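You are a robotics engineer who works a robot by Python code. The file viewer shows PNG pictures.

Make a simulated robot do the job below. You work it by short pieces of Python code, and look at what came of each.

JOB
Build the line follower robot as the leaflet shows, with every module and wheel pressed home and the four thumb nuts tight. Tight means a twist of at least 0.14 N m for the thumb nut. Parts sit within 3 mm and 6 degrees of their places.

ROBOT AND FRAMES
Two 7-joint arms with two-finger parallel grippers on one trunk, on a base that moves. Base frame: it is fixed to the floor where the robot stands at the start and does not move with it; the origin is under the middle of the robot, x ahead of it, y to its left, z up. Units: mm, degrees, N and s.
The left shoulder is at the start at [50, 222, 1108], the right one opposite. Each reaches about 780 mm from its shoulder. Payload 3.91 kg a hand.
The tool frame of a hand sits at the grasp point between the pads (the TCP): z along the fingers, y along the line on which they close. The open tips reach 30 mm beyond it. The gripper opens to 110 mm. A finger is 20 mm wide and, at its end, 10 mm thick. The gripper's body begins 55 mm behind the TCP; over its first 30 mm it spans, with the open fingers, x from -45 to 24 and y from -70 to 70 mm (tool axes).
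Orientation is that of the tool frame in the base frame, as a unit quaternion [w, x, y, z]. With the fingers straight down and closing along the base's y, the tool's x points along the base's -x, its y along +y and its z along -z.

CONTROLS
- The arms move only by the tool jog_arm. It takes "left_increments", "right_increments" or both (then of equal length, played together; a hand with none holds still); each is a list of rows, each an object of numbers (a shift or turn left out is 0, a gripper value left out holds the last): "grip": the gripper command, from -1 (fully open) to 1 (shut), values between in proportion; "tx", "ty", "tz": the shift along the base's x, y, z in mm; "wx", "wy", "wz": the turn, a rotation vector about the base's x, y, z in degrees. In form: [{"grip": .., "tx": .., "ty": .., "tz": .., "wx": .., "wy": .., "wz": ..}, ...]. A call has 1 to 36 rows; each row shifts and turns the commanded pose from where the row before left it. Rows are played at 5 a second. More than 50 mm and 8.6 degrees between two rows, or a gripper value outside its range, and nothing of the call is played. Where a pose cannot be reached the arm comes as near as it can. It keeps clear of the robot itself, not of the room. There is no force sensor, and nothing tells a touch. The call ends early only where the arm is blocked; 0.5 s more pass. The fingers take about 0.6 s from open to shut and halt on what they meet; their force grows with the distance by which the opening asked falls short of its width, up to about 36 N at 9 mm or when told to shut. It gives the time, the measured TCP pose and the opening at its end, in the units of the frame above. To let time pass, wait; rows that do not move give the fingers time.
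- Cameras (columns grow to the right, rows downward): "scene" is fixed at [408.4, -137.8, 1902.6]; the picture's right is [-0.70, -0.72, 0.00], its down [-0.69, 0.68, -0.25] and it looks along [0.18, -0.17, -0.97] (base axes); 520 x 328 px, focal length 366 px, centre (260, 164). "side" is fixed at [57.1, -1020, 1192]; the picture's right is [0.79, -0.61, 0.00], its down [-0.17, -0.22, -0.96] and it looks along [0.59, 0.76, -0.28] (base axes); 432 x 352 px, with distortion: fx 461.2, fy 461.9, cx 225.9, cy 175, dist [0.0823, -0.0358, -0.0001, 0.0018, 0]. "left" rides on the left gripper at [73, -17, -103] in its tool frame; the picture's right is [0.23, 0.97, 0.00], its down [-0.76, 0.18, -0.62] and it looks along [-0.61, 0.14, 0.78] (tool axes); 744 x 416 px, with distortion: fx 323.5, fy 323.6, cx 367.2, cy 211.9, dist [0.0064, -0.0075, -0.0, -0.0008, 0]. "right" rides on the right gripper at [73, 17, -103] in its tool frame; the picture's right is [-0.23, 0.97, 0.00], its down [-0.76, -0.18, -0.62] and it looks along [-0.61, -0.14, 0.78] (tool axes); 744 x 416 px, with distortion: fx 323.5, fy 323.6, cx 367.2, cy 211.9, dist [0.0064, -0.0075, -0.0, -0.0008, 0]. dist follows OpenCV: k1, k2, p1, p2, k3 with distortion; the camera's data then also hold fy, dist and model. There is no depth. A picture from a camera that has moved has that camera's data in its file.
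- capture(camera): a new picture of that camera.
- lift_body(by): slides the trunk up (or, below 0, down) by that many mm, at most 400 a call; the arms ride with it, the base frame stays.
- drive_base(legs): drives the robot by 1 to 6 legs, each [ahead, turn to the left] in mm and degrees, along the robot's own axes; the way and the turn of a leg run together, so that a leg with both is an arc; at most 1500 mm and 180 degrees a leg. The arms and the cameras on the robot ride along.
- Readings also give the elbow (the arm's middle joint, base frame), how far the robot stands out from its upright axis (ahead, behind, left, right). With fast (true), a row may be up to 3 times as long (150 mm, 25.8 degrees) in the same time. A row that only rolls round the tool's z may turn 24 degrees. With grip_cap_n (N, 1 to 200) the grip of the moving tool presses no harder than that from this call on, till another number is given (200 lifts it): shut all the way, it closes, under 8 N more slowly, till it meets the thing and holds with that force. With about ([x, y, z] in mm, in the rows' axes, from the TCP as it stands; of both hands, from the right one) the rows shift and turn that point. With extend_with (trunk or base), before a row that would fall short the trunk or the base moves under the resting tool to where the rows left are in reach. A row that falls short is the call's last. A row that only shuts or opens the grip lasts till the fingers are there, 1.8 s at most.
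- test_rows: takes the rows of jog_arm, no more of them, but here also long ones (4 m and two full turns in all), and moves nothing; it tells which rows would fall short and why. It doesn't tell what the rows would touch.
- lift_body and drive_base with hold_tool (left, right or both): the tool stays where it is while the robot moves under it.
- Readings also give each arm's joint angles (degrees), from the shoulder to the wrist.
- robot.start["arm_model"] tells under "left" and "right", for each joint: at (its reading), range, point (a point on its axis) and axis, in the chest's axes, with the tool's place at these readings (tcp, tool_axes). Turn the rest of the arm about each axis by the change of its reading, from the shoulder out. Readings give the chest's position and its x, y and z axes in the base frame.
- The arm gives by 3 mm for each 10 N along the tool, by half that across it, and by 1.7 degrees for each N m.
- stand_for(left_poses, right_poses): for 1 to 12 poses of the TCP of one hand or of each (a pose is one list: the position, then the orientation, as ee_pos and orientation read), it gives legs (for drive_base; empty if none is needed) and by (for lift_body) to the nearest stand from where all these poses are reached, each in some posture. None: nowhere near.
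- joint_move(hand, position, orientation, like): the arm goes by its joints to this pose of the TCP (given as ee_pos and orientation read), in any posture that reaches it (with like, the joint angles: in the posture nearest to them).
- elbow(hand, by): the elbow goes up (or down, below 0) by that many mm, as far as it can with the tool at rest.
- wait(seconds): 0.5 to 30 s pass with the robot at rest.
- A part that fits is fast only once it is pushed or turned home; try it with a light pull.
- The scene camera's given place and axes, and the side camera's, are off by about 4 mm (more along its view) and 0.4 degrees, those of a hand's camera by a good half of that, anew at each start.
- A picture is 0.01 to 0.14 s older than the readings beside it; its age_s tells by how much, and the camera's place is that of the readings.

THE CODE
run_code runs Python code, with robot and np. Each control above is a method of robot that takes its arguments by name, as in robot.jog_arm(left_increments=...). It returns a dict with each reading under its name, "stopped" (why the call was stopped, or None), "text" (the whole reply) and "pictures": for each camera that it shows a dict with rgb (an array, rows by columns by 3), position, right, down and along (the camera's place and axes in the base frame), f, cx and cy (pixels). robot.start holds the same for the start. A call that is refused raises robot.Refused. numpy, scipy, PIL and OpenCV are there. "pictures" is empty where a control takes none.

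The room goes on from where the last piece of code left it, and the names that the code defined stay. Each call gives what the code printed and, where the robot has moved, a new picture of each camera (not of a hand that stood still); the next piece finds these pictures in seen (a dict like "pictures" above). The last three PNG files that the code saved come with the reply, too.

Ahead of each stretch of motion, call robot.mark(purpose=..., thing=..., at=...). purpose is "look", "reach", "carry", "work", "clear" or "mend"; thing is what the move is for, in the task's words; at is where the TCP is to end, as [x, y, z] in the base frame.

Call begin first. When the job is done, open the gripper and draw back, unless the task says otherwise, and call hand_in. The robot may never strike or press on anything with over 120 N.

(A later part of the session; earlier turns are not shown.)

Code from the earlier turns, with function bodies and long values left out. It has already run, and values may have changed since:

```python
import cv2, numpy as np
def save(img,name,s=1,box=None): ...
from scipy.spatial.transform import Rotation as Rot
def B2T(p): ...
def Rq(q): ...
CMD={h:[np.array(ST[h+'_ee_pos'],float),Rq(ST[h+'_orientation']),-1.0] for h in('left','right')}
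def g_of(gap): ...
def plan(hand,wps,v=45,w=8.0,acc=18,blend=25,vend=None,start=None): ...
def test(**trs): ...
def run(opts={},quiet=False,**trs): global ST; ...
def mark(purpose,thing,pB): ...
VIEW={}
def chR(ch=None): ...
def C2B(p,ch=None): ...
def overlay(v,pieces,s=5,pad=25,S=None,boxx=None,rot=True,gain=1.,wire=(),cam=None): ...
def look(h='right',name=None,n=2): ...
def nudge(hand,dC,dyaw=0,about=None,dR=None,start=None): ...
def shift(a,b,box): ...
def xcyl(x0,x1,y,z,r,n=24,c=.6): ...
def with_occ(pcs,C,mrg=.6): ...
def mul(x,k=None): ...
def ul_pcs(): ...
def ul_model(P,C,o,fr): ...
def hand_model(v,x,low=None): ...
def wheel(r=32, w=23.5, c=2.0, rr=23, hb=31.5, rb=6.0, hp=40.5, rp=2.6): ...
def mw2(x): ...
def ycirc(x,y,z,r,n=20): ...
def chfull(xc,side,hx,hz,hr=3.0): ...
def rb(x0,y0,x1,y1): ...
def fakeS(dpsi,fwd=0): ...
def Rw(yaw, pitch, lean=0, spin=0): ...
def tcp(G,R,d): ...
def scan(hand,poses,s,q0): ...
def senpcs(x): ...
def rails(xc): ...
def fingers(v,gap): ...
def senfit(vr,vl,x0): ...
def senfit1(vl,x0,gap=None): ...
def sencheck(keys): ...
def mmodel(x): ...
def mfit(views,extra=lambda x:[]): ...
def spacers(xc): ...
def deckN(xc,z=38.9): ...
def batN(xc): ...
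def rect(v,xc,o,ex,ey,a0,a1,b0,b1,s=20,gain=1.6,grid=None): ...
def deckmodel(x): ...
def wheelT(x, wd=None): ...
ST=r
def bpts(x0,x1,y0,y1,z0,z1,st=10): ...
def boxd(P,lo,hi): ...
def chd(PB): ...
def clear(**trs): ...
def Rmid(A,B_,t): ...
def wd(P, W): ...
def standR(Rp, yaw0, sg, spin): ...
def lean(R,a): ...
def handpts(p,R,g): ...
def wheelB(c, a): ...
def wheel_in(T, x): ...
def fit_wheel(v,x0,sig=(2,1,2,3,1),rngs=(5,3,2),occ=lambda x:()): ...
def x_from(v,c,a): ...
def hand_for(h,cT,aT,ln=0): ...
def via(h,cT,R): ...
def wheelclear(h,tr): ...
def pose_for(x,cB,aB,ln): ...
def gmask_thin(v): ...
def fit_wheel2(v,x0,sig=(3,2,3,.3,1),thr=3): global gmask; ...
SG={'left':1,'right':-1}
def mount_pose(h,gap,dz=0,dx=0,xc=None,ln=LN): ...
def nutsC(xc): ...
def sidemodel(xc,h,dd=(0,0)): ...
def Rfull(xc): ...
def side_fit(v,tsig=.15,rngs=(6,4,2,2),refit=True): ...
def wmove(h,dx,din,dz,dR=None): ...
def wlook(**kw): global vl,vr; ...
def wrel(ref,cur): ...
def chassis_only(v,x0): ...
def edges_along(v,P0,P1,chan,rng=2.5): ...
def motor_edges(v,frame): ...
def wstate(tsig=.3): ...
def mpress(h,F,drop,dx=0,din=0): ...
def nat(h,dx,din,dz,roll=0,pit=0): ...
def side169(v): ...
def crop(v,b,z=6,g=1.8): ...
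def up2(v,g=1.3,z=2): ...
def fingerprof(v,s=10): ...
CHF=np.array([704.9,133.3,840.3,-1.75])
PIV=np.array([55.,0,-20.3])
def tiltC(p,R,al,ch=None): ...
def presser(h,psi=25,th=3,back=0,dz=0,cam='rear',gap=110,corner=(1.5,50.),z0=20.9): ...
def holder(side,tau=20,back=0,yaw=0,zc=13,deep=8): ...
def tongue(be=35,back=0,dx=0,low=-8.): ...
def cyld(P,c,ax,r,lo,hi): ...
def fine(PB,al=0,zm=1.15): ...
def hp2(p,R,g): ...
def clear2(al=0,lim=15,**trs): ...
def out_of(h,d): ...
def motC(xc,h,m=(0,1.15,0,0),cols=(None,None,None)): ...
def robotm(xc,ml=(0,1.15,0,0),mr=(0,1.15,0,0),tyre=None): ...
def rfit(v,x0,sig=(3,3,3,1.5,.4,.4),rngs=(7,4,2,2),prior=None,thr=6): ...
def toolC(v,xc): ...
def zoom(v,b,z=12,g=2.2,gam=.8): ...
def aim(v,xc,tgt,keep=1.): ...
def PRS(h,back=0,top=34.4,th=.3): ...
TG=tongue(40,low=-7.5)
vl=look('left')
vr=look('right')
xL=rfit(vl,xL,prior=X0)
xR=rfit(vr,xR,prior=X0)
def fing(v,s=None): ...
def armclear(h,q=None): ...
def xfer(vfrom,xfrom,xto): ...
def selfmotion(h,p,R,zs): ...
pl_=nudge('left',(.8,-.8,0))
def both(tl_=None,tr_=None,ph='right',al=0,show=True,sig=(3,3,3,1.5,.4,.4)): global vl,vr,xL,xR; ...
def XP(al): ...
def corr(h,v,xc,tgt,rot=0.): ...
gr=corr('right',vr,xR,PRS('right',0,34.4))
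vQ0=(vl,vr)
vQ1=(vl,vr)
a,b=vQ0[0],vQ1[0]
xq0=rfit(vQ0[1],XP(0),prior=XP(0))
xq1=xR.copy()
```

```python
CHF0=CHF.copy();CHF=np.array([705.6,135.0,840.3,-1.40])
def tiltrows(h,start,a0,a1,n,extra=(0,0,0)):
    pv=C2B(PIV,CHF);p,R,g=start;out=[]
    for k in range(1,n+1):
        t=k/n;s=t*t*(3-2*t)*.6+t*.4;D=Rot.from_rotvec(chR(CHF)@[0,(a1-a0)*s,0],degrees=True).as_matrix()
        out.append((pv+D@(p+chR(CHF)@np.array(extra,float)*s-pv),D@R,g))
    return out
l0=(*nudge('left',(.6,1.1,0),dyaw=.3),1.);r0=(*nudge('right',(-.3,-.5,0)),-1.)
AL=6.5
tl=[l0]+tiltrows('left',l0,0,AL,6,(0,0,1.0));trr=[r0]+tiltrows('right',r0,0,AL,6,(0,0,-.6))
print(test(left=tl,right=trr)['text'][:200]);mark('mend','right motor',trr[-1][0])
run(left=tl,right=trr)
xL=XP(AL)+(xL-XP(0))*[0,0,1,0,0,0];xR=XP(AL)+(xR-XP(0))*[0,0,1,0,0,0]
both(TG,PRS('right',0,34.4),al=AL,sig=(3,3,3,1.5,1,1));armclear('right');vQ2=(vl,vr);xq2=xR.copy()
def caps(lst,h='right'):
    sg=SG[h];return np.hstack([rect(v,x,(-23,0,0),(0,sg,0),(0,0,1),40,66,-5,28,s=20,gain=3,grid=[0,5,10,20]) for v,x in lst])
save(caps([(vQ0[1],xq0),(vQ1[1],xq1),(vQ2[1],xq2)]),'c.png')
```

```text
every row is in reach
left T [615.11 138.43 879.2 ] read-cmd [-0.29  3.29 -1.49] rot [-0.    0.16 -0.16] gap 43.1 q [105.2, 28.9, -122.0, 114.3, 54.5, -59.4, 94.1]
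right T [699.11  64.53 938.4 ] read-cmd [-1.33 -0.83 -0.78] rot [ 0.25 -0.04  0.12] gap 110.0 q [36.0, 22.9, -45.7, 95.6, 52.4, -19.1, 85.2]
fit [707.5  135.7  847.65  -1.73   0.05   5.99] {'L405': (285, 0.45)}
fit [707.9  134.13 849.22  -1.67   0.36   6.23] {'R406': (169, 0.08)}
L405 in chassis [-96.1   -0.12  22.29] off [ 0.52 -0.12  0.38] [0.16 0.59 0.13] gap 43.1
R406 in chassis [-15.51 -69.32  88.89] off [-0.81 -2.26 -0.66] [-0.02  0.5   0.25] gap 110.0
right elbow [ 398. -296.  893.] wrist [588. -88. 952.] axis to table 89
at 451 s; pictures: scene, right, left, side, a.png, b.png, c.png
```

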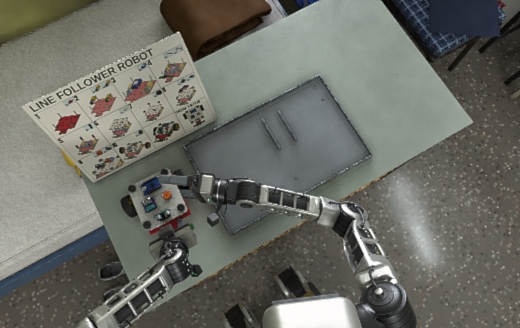

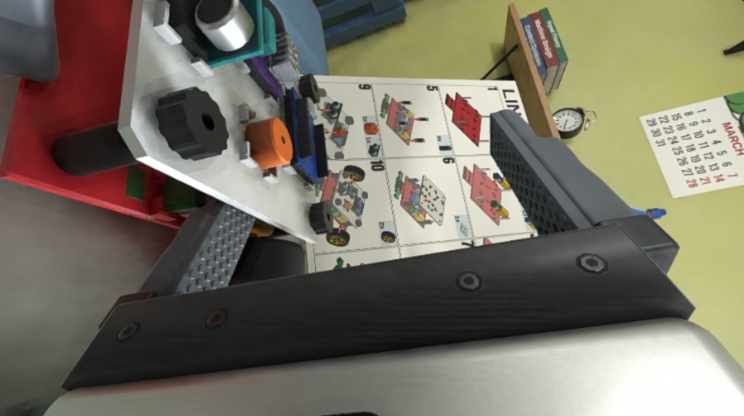

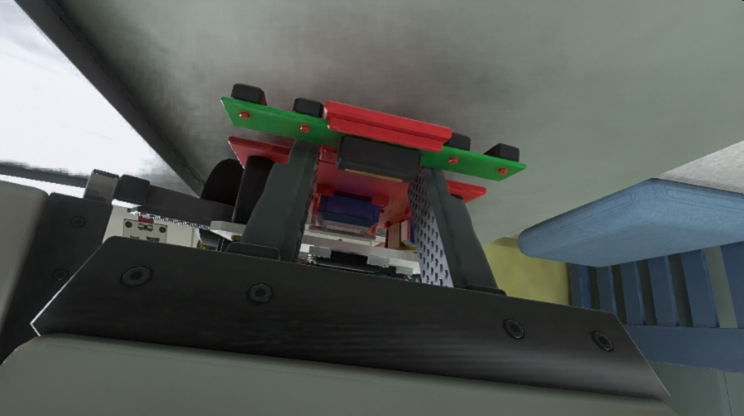

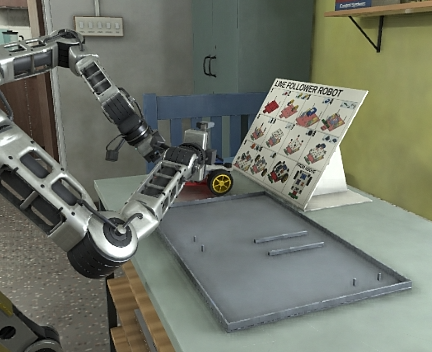

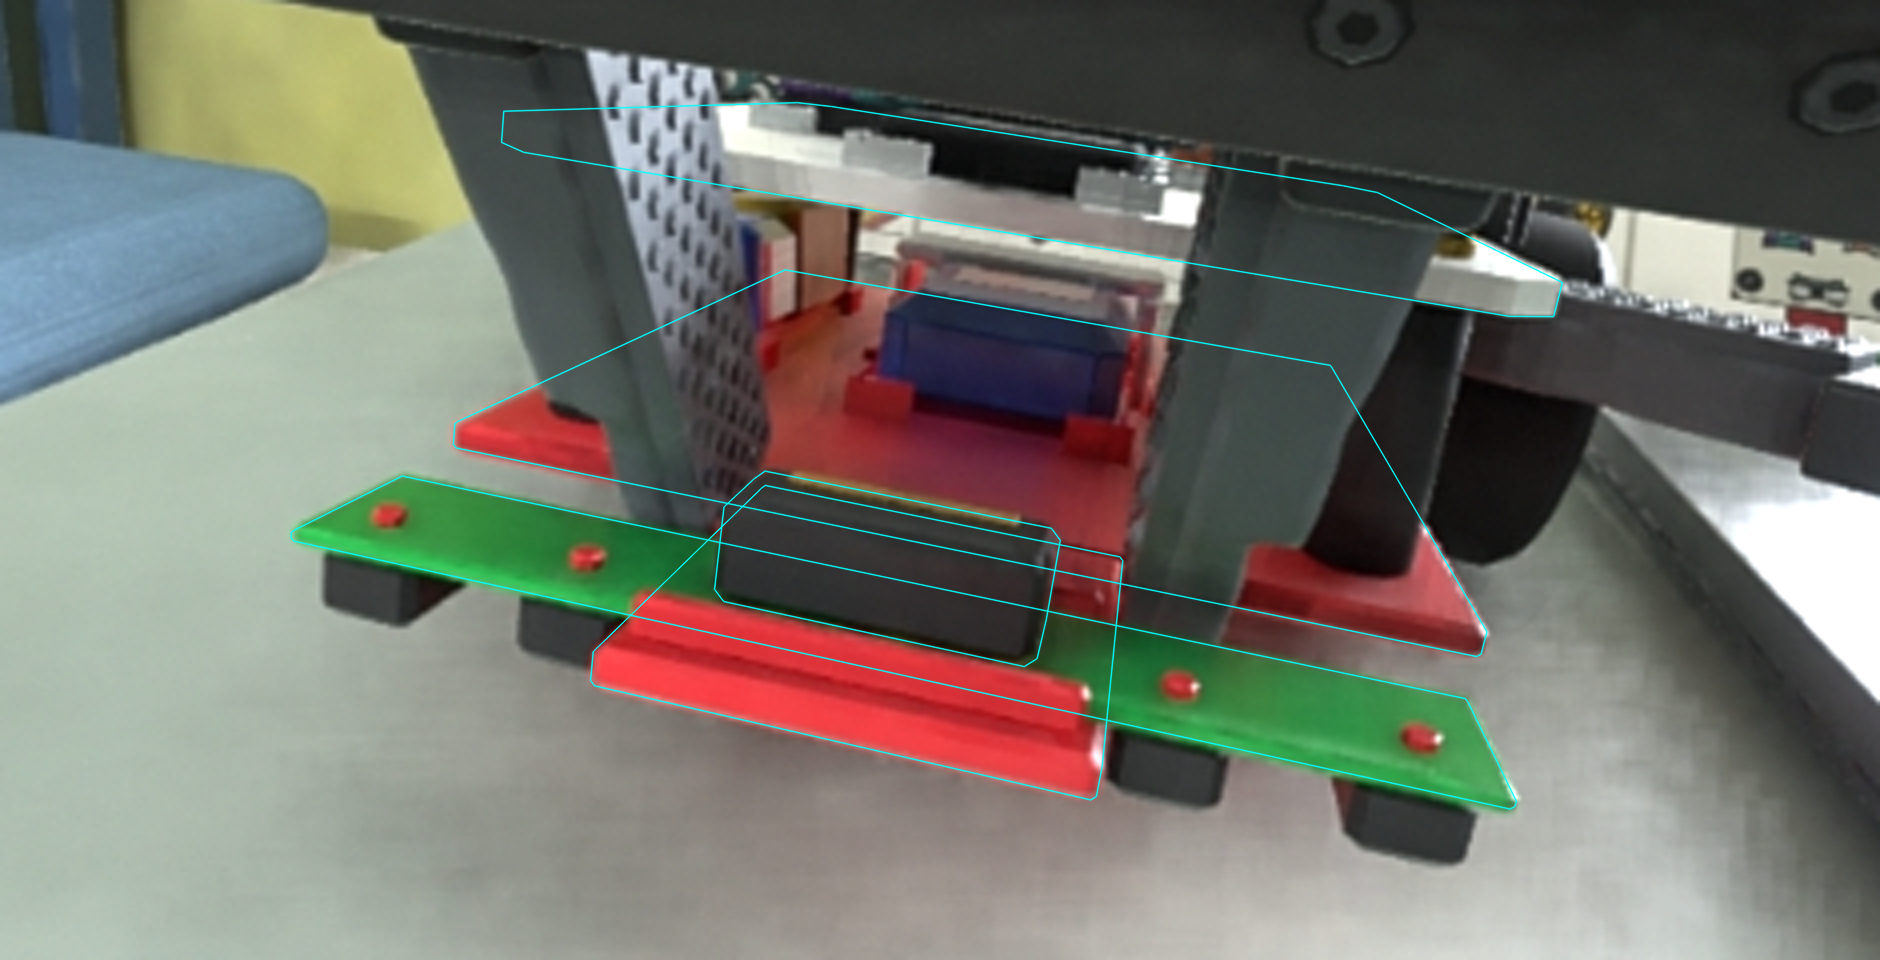

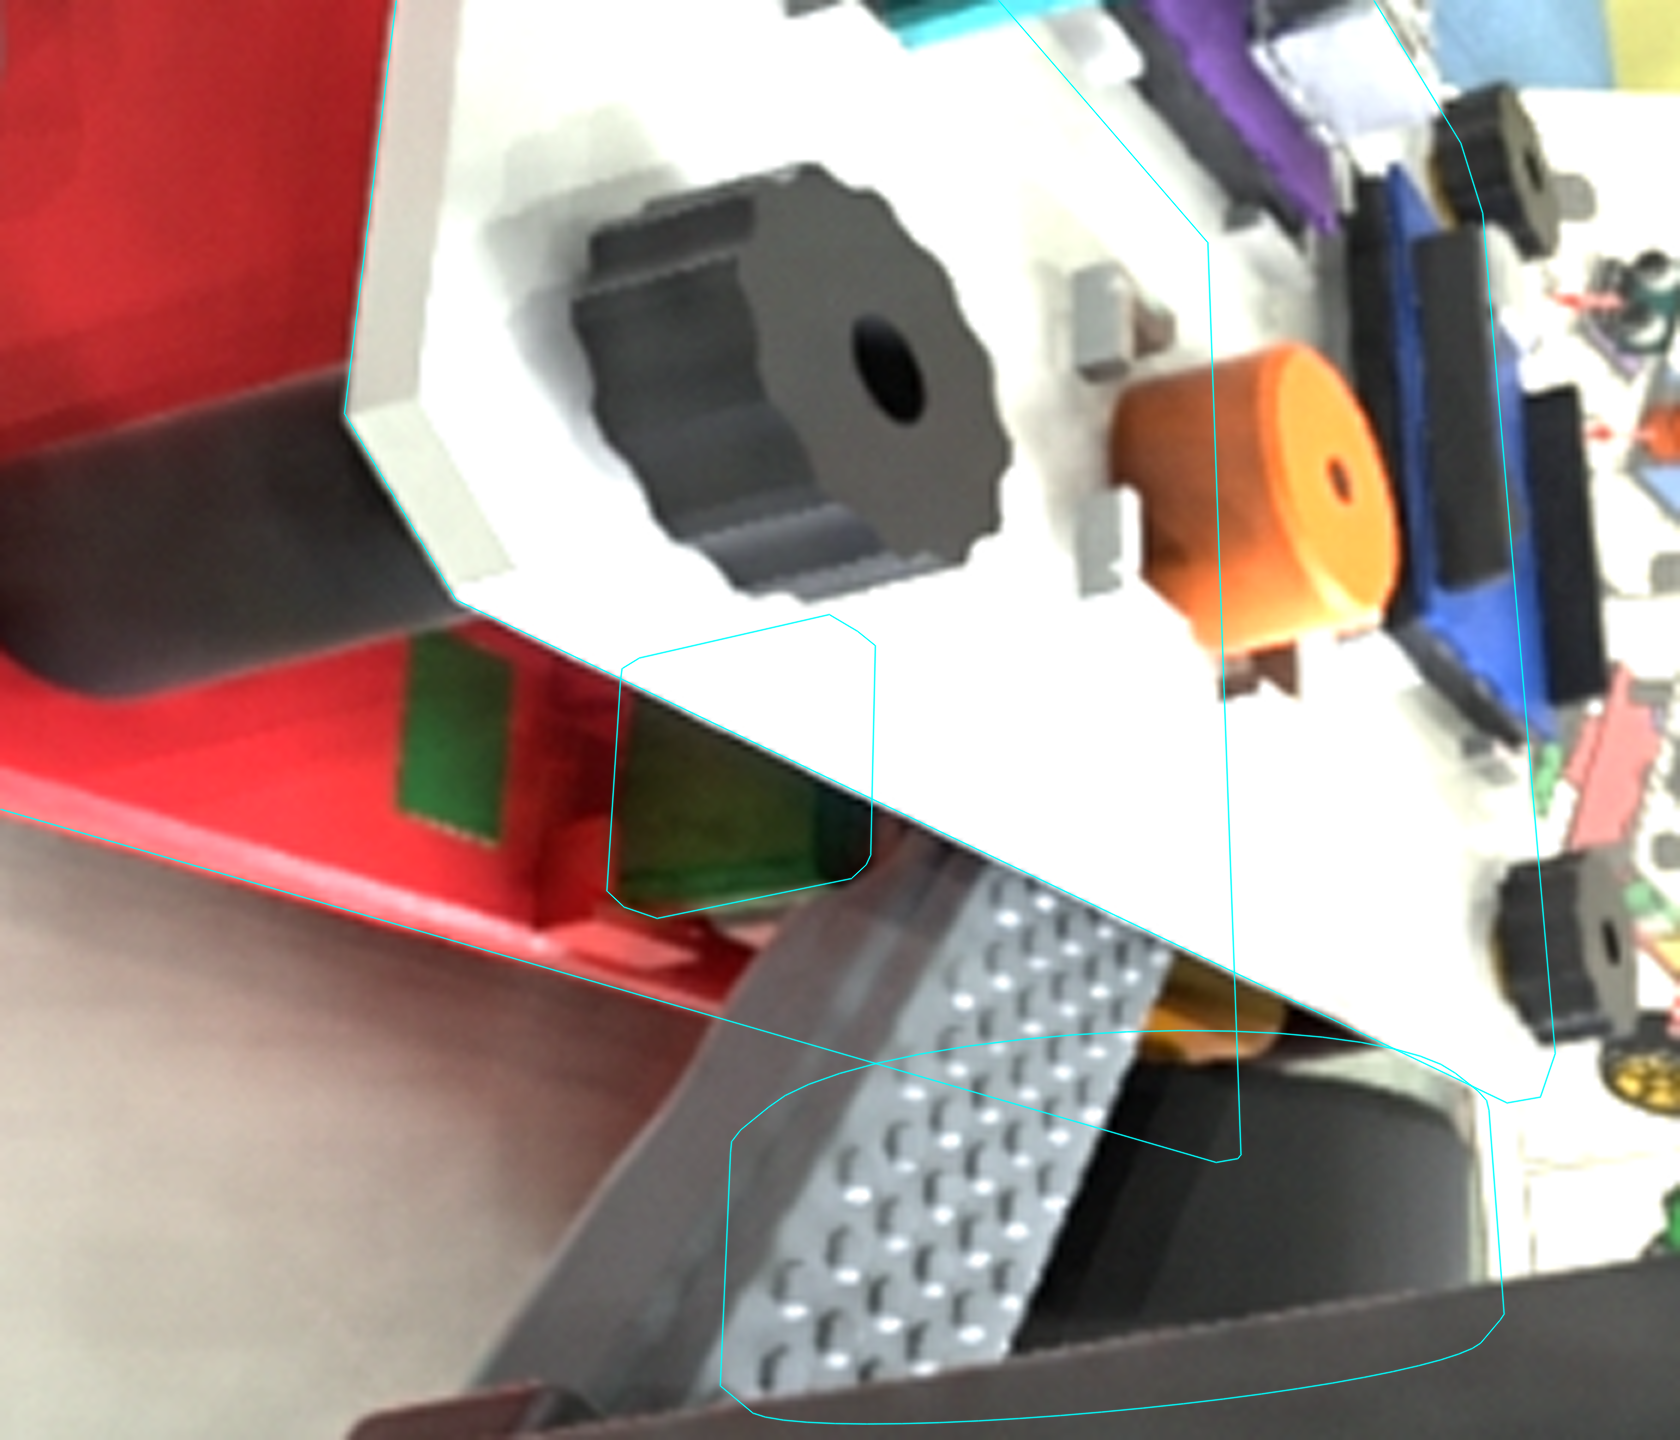

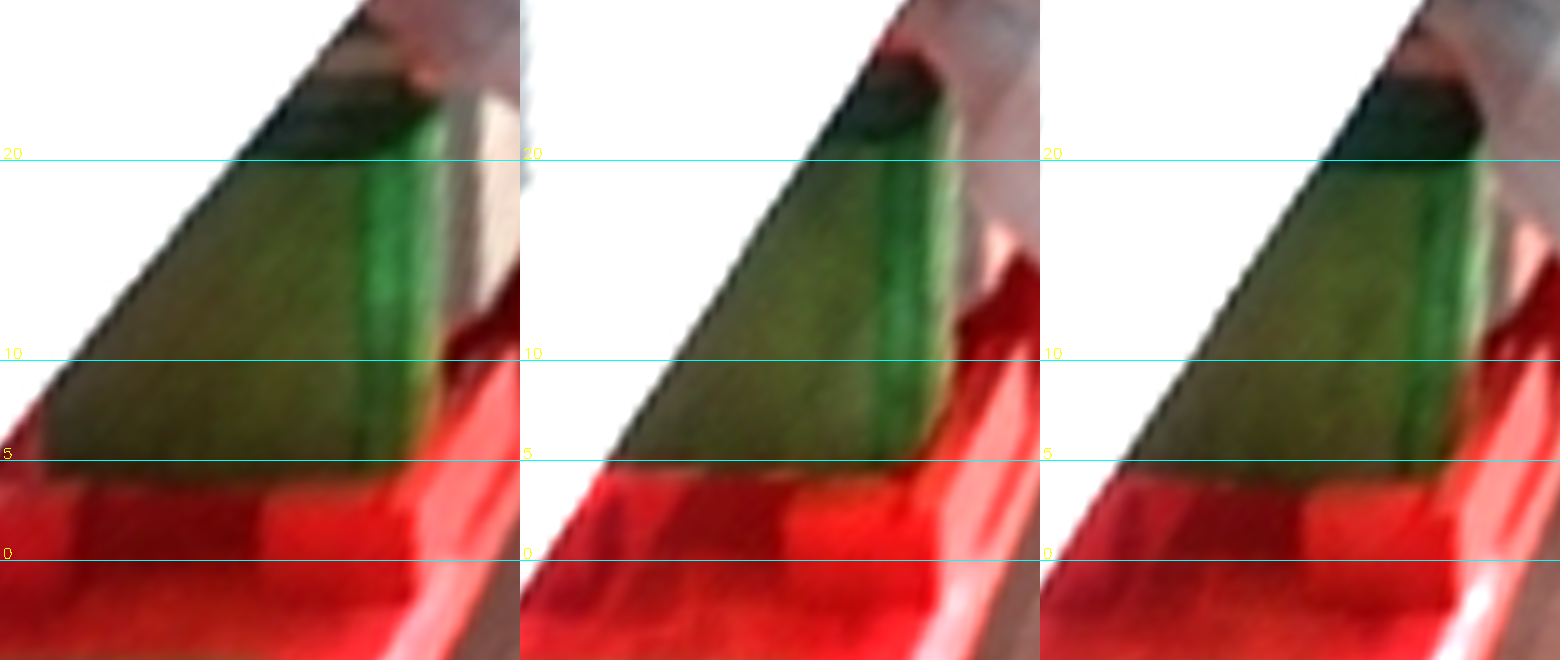

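```python
def zC(): return chR(CHF)@Rot.from_rotvec([0,AL,0],degrees=True).as_matrix()
def pressrows(ph,d,F,n):
    "presser down by d, holder takes its share of F more newtons"
    hh='left' if ph=='right' else 'right';Z=zC();p,R,g=CMD[ph];q,S,gh=CMD[hh];a=[];b=[]
    for k in range(1,n+1):
        t=k/n;a.append((p-Z[:,2]*d*t,R,g));b.append((q+Z[:,2]*.32*F*.22*t,Rot.from_rotvec(Z[:,0]*SG[ph]*.018*F*t,degrees=True).as_matrix()@S,gh))
    return {ph:a,hh:b}
PRE={h:list(CMD[h]) for h in CMD}
trs=pressrows('right',5.,15,4);mark('mend','right motor',trs['right'][-1][0]);run(**trs)
both(TG,PRS('right',0,34.4),al=AL,sig=(3,3,3,1.5,1,1));vQ3=(vl,vr);xq3=xR.copy()
save(caps([(vQ0[1],xq0),(vQ2[1],xq2),(vQ3[1],xq3)]),'c.png')
```

```text
right T [699.53  66.09 936.9 ] read-cmd [-0.34  0.72  2.69] rot [ 0.53 -0.34  0.25] gap 109.2 q [35.9, 22.9, -46.1, 95.3, 52.8, -18.1, 84.7]
left T [615.3  138.48 879.7 ] read-cmd [-0.22  3.35 -2.04] rot [ 0.29  0.26 -0.31] gap 43.1 q [105.3, 28.9, -121.9, 114.2, 54.9, -59.3, 93.7]
fit [708.42 135.94 847.13  -1.78   0.15   6.16] {'L407': (283, 0.46)}
fit [708.27 135.29 849.28  -1.68   0.36   6.39] {'R408': (175, 0.09)}
L407 in chassis [-96.13  -0.13  22.3 ] off [ 0.5  -0.13  0.39] [0.16 0.59 0.13] gap 43.1
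R408 in chassis [-16.47 -68.45  86.75] off [-1.76 -1.39 -2.81] [0.27 0.11 0.38] gap 109.2
at 452 s; pictures: scene, side, a.png, b.png, c.png
```

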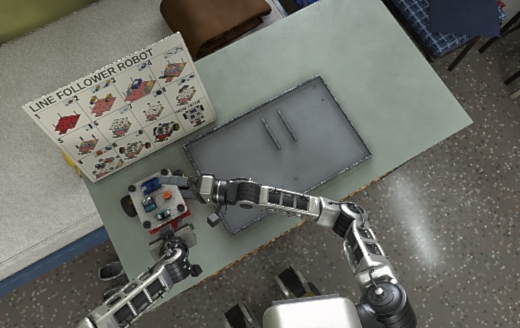

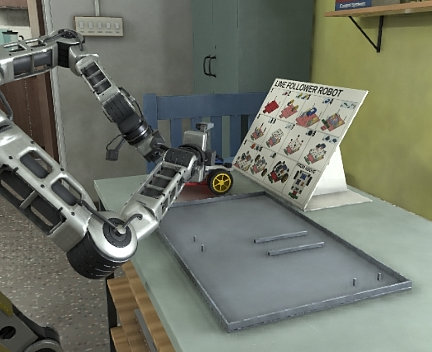

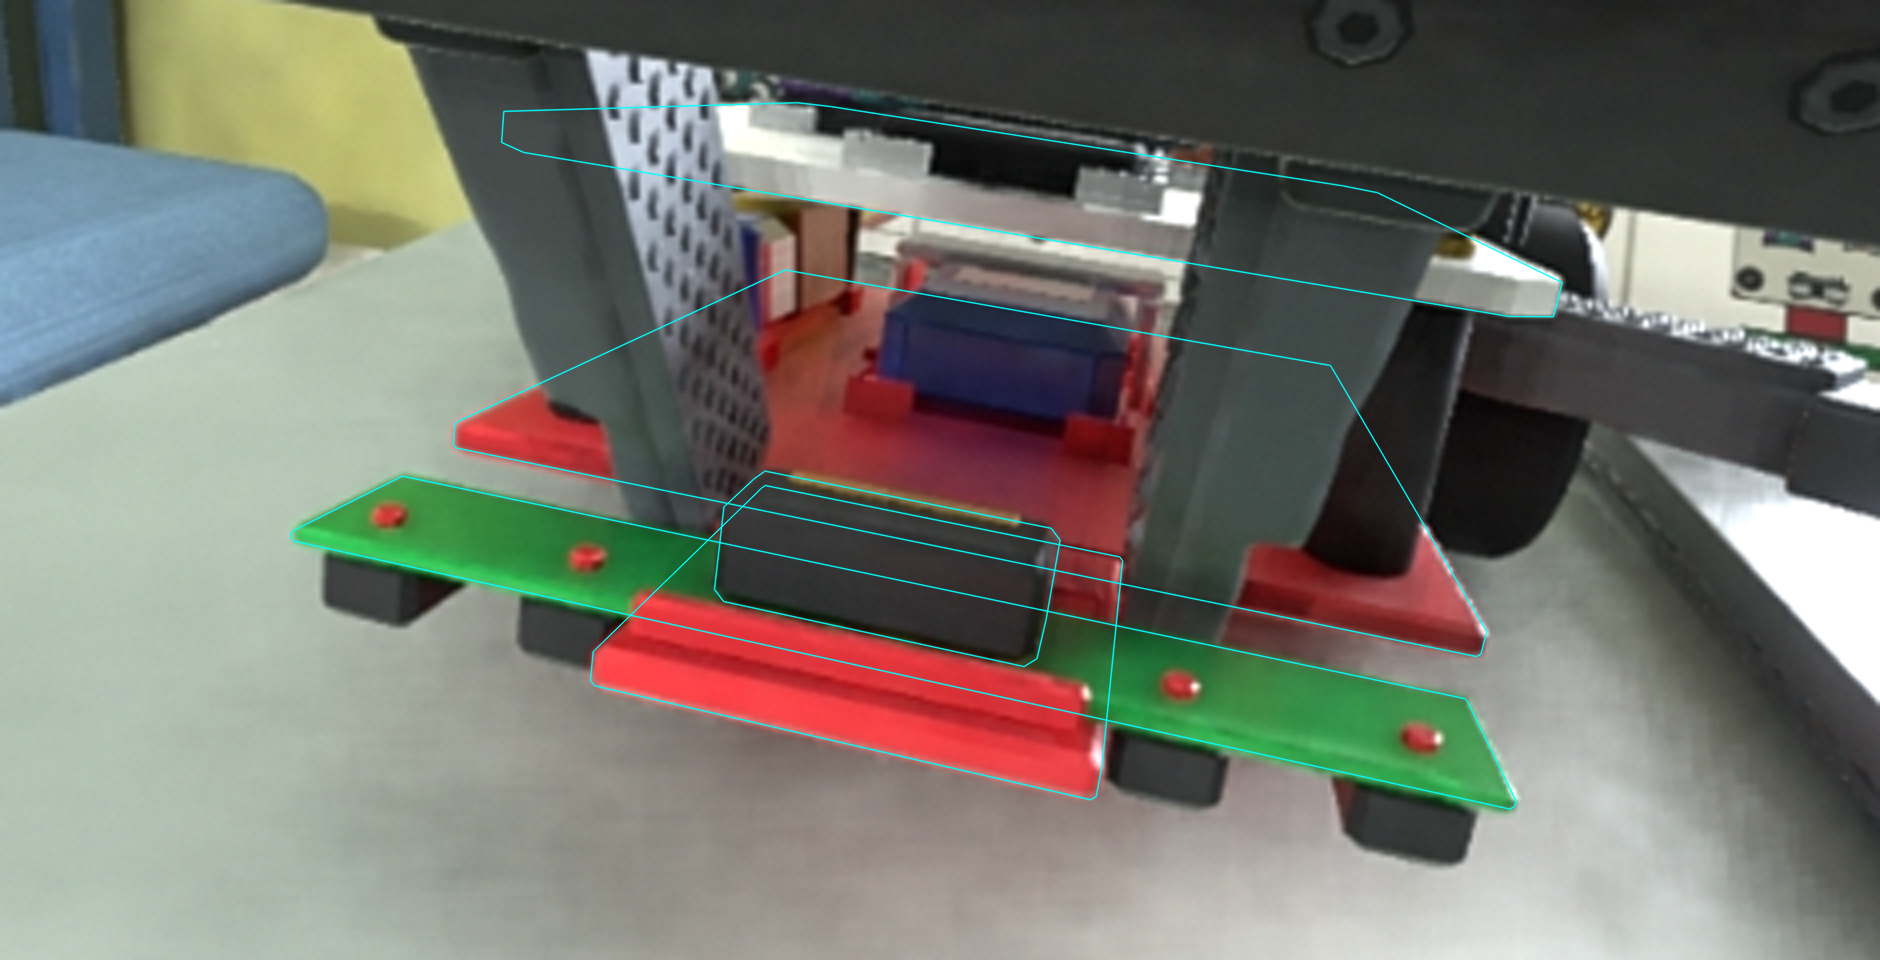

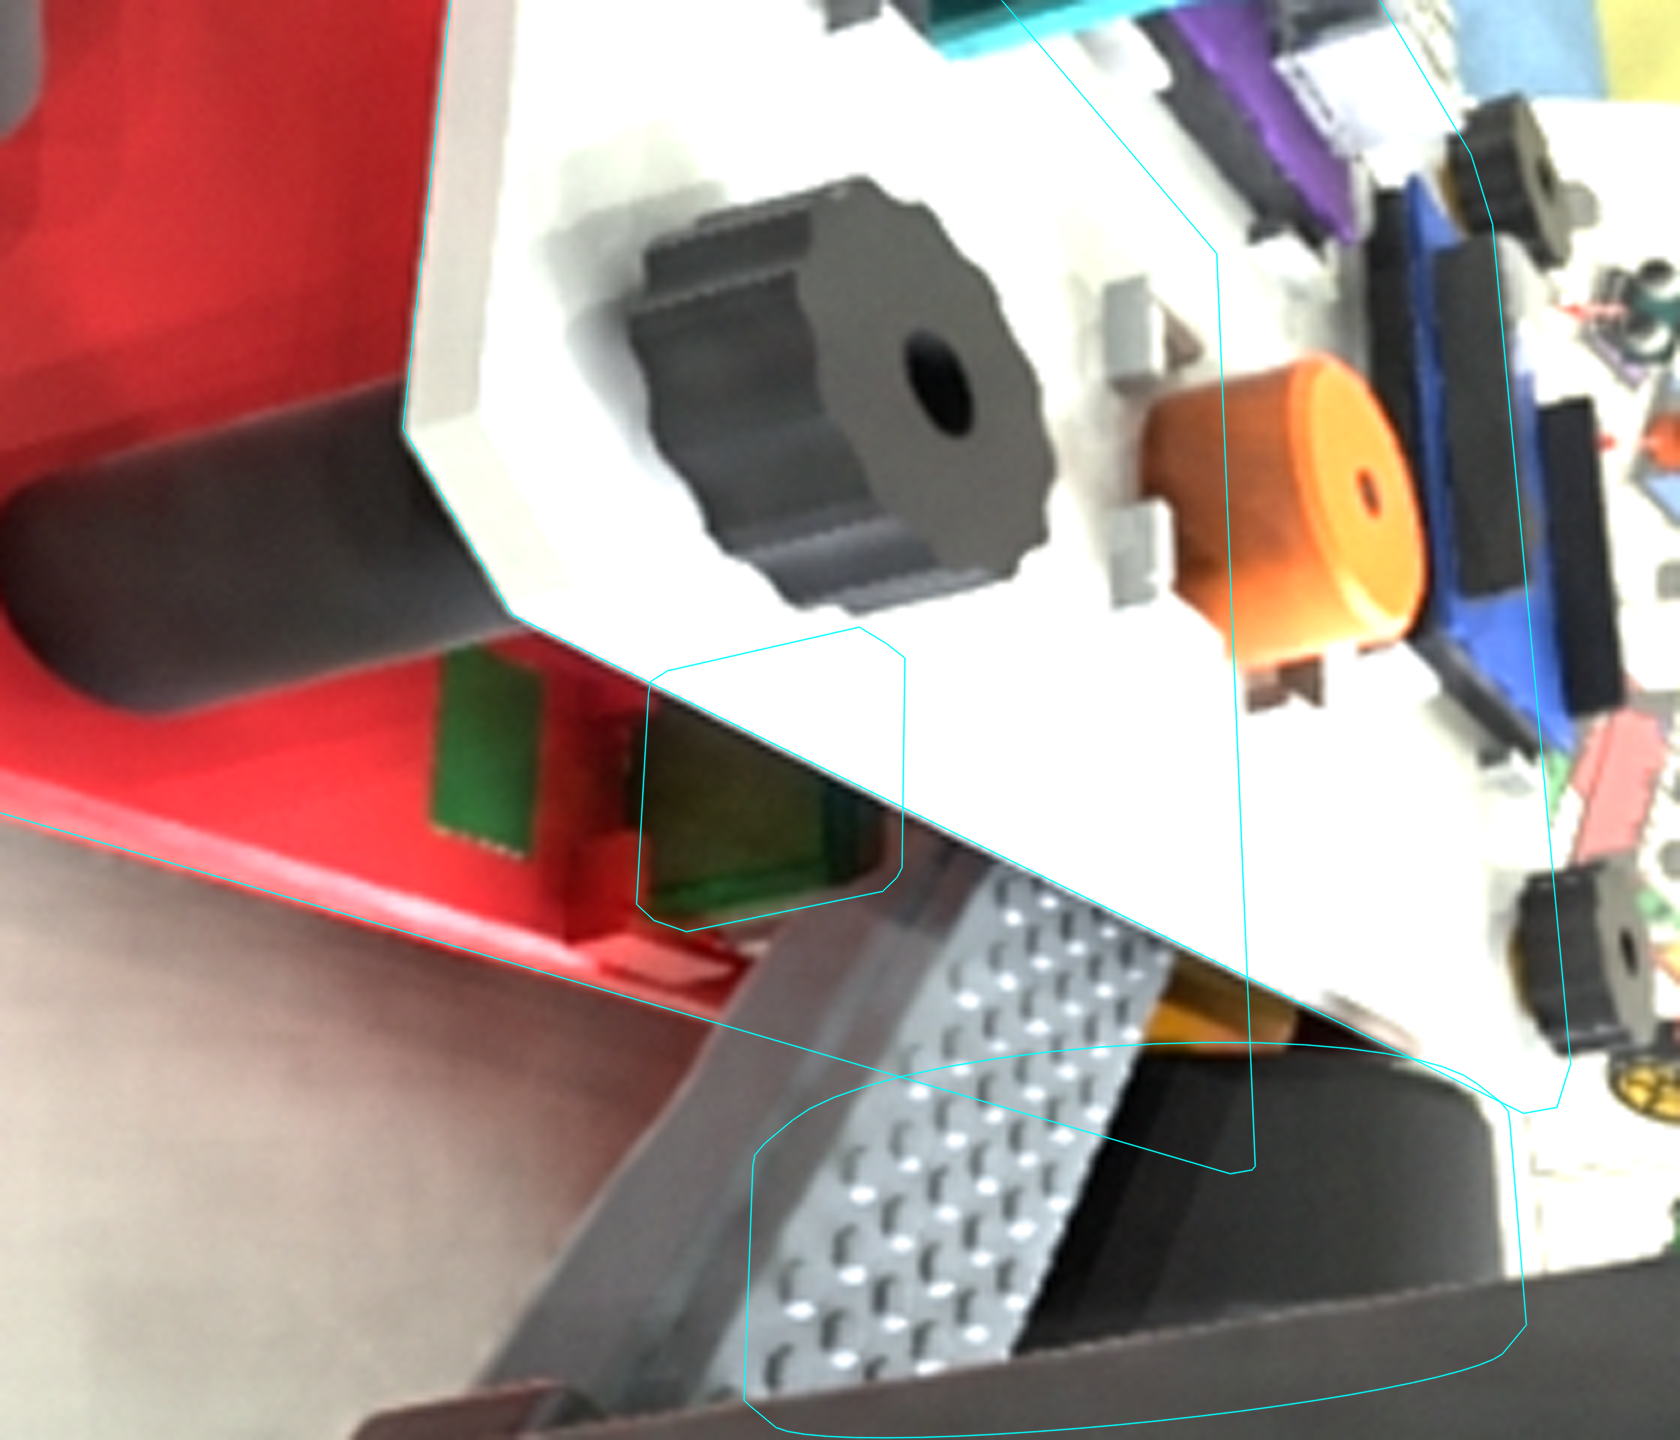

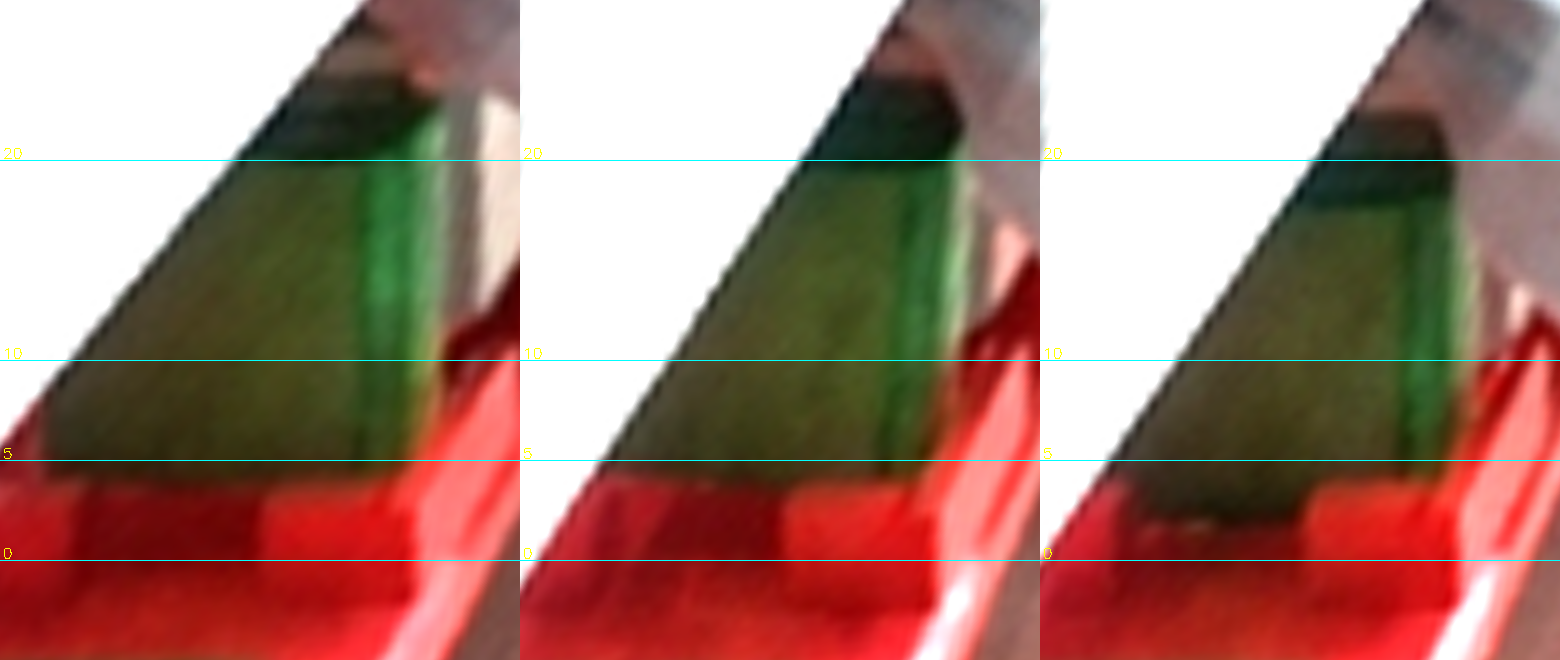

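```python
x349=rfit('L349',np.r_[CHF0,0,.4],sig=(3,3,3,1.5,1,1));x397=rfit('L397',np.r_[CHF0,0,.4],sig=(3,3,3,1.5,1,1));x399=rfit('L399',np.r_[CHF0,0,.4],sig=(3,3,3,1.5,1,1))
save(caps([('L349',x349),('L397',x397),('L399',x399)],'left'),'a.png')
save(np.hstack([zoom(v,(195,140,265,245),8,2.5)[::-1,::-1] for v in(vQ0[0],vQ2[0],vQ3[0])]).copy(),'b.png')
for v in (vQ0[0],vQ2[0],vQ3[0]):
    print(v,{k:shift(vQ0[0],v,bx).round(2).tolist() for k,bx in dict(wheelBot=(203,158,232,180),wheelTop=(198,232,222,252),deckR=(212,224,245,240),bat=(320,190,385,230)).items()})
```

```text
fit [704.91 133.88 840.    -1.77  -0.08   0.16] {'L349': (311, 0.27)}
fit [705.13 134.07 840.09  -1.76   0.16   0.04] {'L397': (332, 0.31)}
fit [704.02 133.93 839.97  -1.76   0.11  -0.02] {'L399': (295, 0.42)}
L401 {'wheelBot': [-0.0, 0.0], 'wheelTop': [-0.0, -0.0], 'deckR': [0.0, 0.0], 'bat': [-0.0, -0.0]}
L405 {'wheelBot': [0.550000011920929, -0.8199999928474426], 'wheelTop': [-2.6600000858306885, -1.5399999618530273], 'deckR': [-0.7799999713897705, 0.5799999833106995], 'bat': [-0.3100000023841858, 0.75]}
L407 {'wheelBot': [-0.550000011920929, 0.5], 'wheelTop': [-0.5600000023841858, -0.07000000029802322], 'deckR': [-0.8399999737739563, 0.6000000238418579], 'bat': [-0.20999999344348907, 0.800000011920929]}
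at 452 s; pictures: a.png, b.png
```

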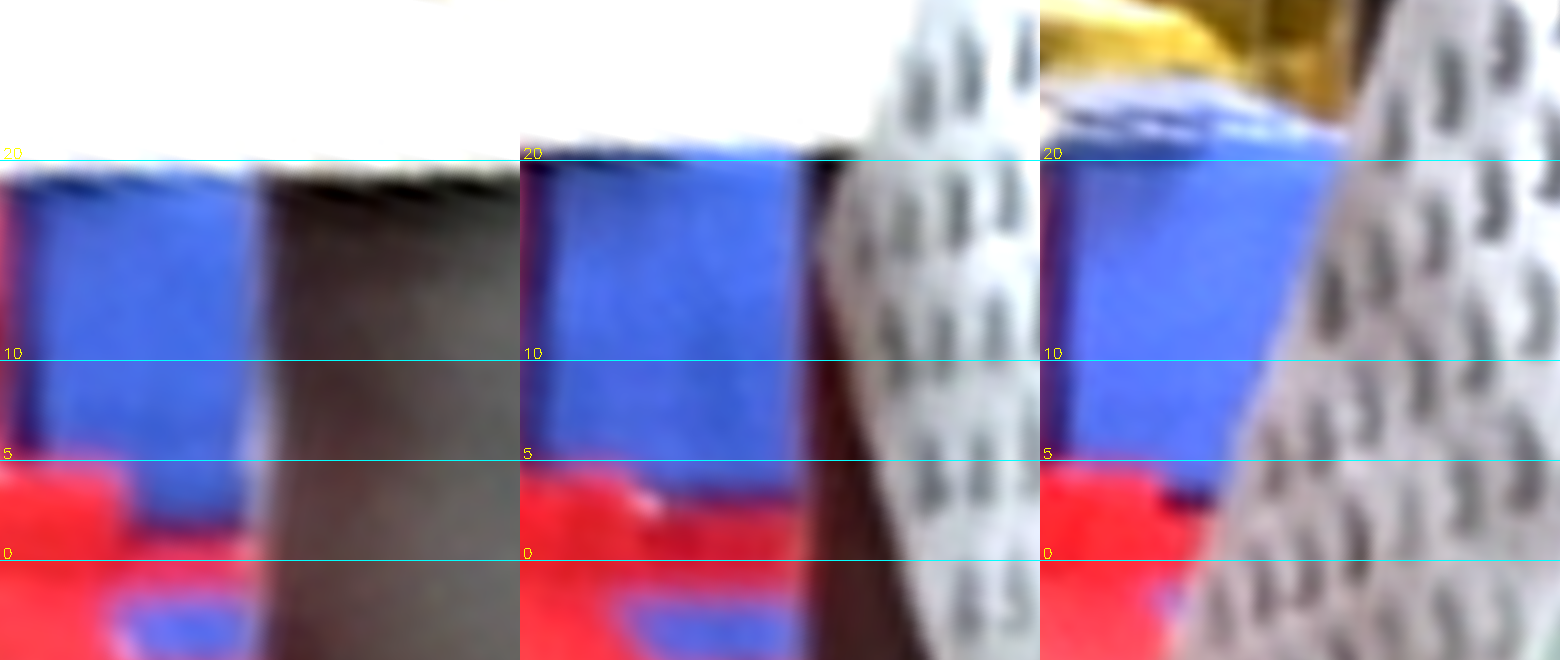

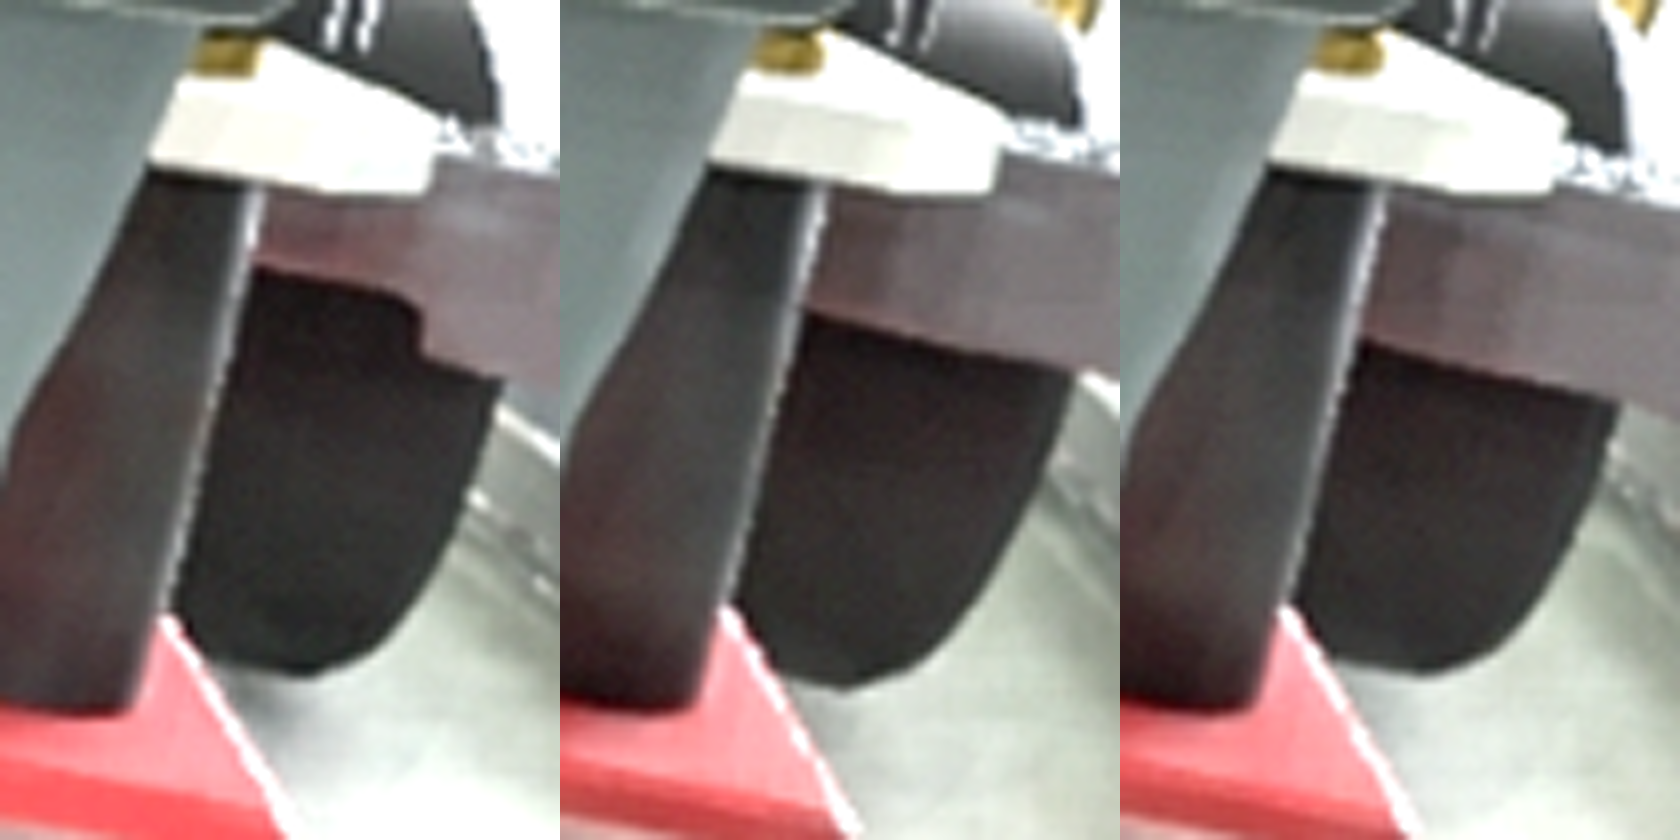

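```python
def pressrows(ph,d,F,n,th=0,ro=0):
    hh='left' if ph=='right' else 'right';Z=zC();p,R,g=CMD[ph];q,S,gh=CMD[hh];a=[];b=[]
    up=R[:,1]*np.sign(R[2,1]);cn=p+30*R[:,2]-65*up-10*R[:,0]
    rv=th*np.cross(up,R[:,2])+ro*np.cross(up,-R[:,0])
    for k in range(1,n+1):
        t=k/n;D=Rot.from_rotvec(rv*t,degrees=True).as_matrix()
        a.append((cn+D@(p-cn)-Z[:,2]*d*t,D@R,g));b.append((q+Z[:,2]*.32*F*.22*t,Rot.from_rotvec(Z[:,0]*SG[ph]*.018*F*t,degrees=True).as_matrix()@S,gh))
    return {ph:a,hh:b}
trs=pressrows('right',3.4,15,4,th=2.0,ro=1.0);print(B2T(trs['right'][-1][1][:,2]),B2T(CMD['right'][1][:,2]),B2T(-trs['right'][-1][1][:,0]),B2T(-CMD['right'][1][:,0]))
assert trs['right'][-1][1][2,2]<CMD['right'][1][2,2] and -trs['right'][-1][1][2,0]<-CMD['right'][1][2,0]
mark('mend','right motor',trs['right'][-1][0]);run(**trs)
both(TG,PRS('right',0,34.4),al=AL,sig=(3,3,3,1.5,1,1),show=False);vQ4=(vl,vr);xq4=xR.copy()
def corner(v,x):
    p,R=toolC(v,x);up=R[:,1]*np.sign(R[2,1]);return p+30*R[:,2]-(10+55-(110.1-VIEW[v]['gap'])/2)*up-10*R[:,0]
print([corner(v,x).round(2) for v,x in((vQ1[1],xq1),(vQ2[1],xq2),(vQ3[1],xq3),(vQ4[1],xq4))])
save(caps([(vQ0[1],xq0),(vQ3[1],xq3),(vQ4[1],xq4)]),'a.png')
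def wsh(ref,vs,h='right'):
    for v in vs: print(v,{k:[round(float(q),2) for q in shift(ref,v,bx)] for k,bx in dict(wheelBot=(203,158,232,180),wheelTop=(198,236,218,252),deckR=(218,224,245,240),bat=(320,190,385,230)).items()})
wsh(vQ3[0],[vQ4[0]])
save(np.hstack([zoom(v,(195,140,265,255),8,2.5)[::-1,::-1] for v in(vQ0[0],vQ3[0],vQ4[0])]).copy(),'b.png')
```

```text
[ 0.59  0.8  -0.11] [ 0.59  0.8  -0.07] [ 0.79 -0.6  -0.12] [ 0.8 -0.6 -0.1]
right T [700.71  67.12 936.3 ] read-cmd [-1.19  0.58  4.58] rot [ 0.8  -0.53  0.06] gap 108.7 q [36.1, 22.0, -45.1, 95.2, 51.8, -21.1, 86.1]
left T [615.97 137.52 880.5 ] read-cmd [ 0.33  2.39 -2.29] rot [ 0.47  0.35 -0.48] gap 43.1 q [105.3, 29.0, -121.9, 114.1, 55.0, -59.2, 93.5]
fit [708.7  135.23 847.47  -1.94   0.06   6.25] {'L409': (284, 0.45)}
fit [707.65 134.34 849.24  -1.74   0.31   6.47] {'R410': (180, 0.09)}
L409 in chassis [-96.1   -0.13  22.28] off [ 0.52 -0.13  0.37] [0.19 0.58 0.18] gap 43.1
R410 in chassis [-14.47 -67.02  86.9 ] off [ 0.23  0.04 -2.65] [-0.52  1.77  0.29] gap 108.7
[array([  8.47, -50.9 ,  23.96]), array([  9.04, -50.68,  23.56]), array([  8.49, -49.42,  22.08]), array([  8.63, -48.93,  21.53])]
L409 {'wheelBot': [-0.16, 0.51], 'wheelTop': [0.67, 0.45], 'deckR': [-0.02, 0.05], 'bat': [0.01, -0.01]}
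at 453 s; pictures: scene, side, a.png, b.png
```

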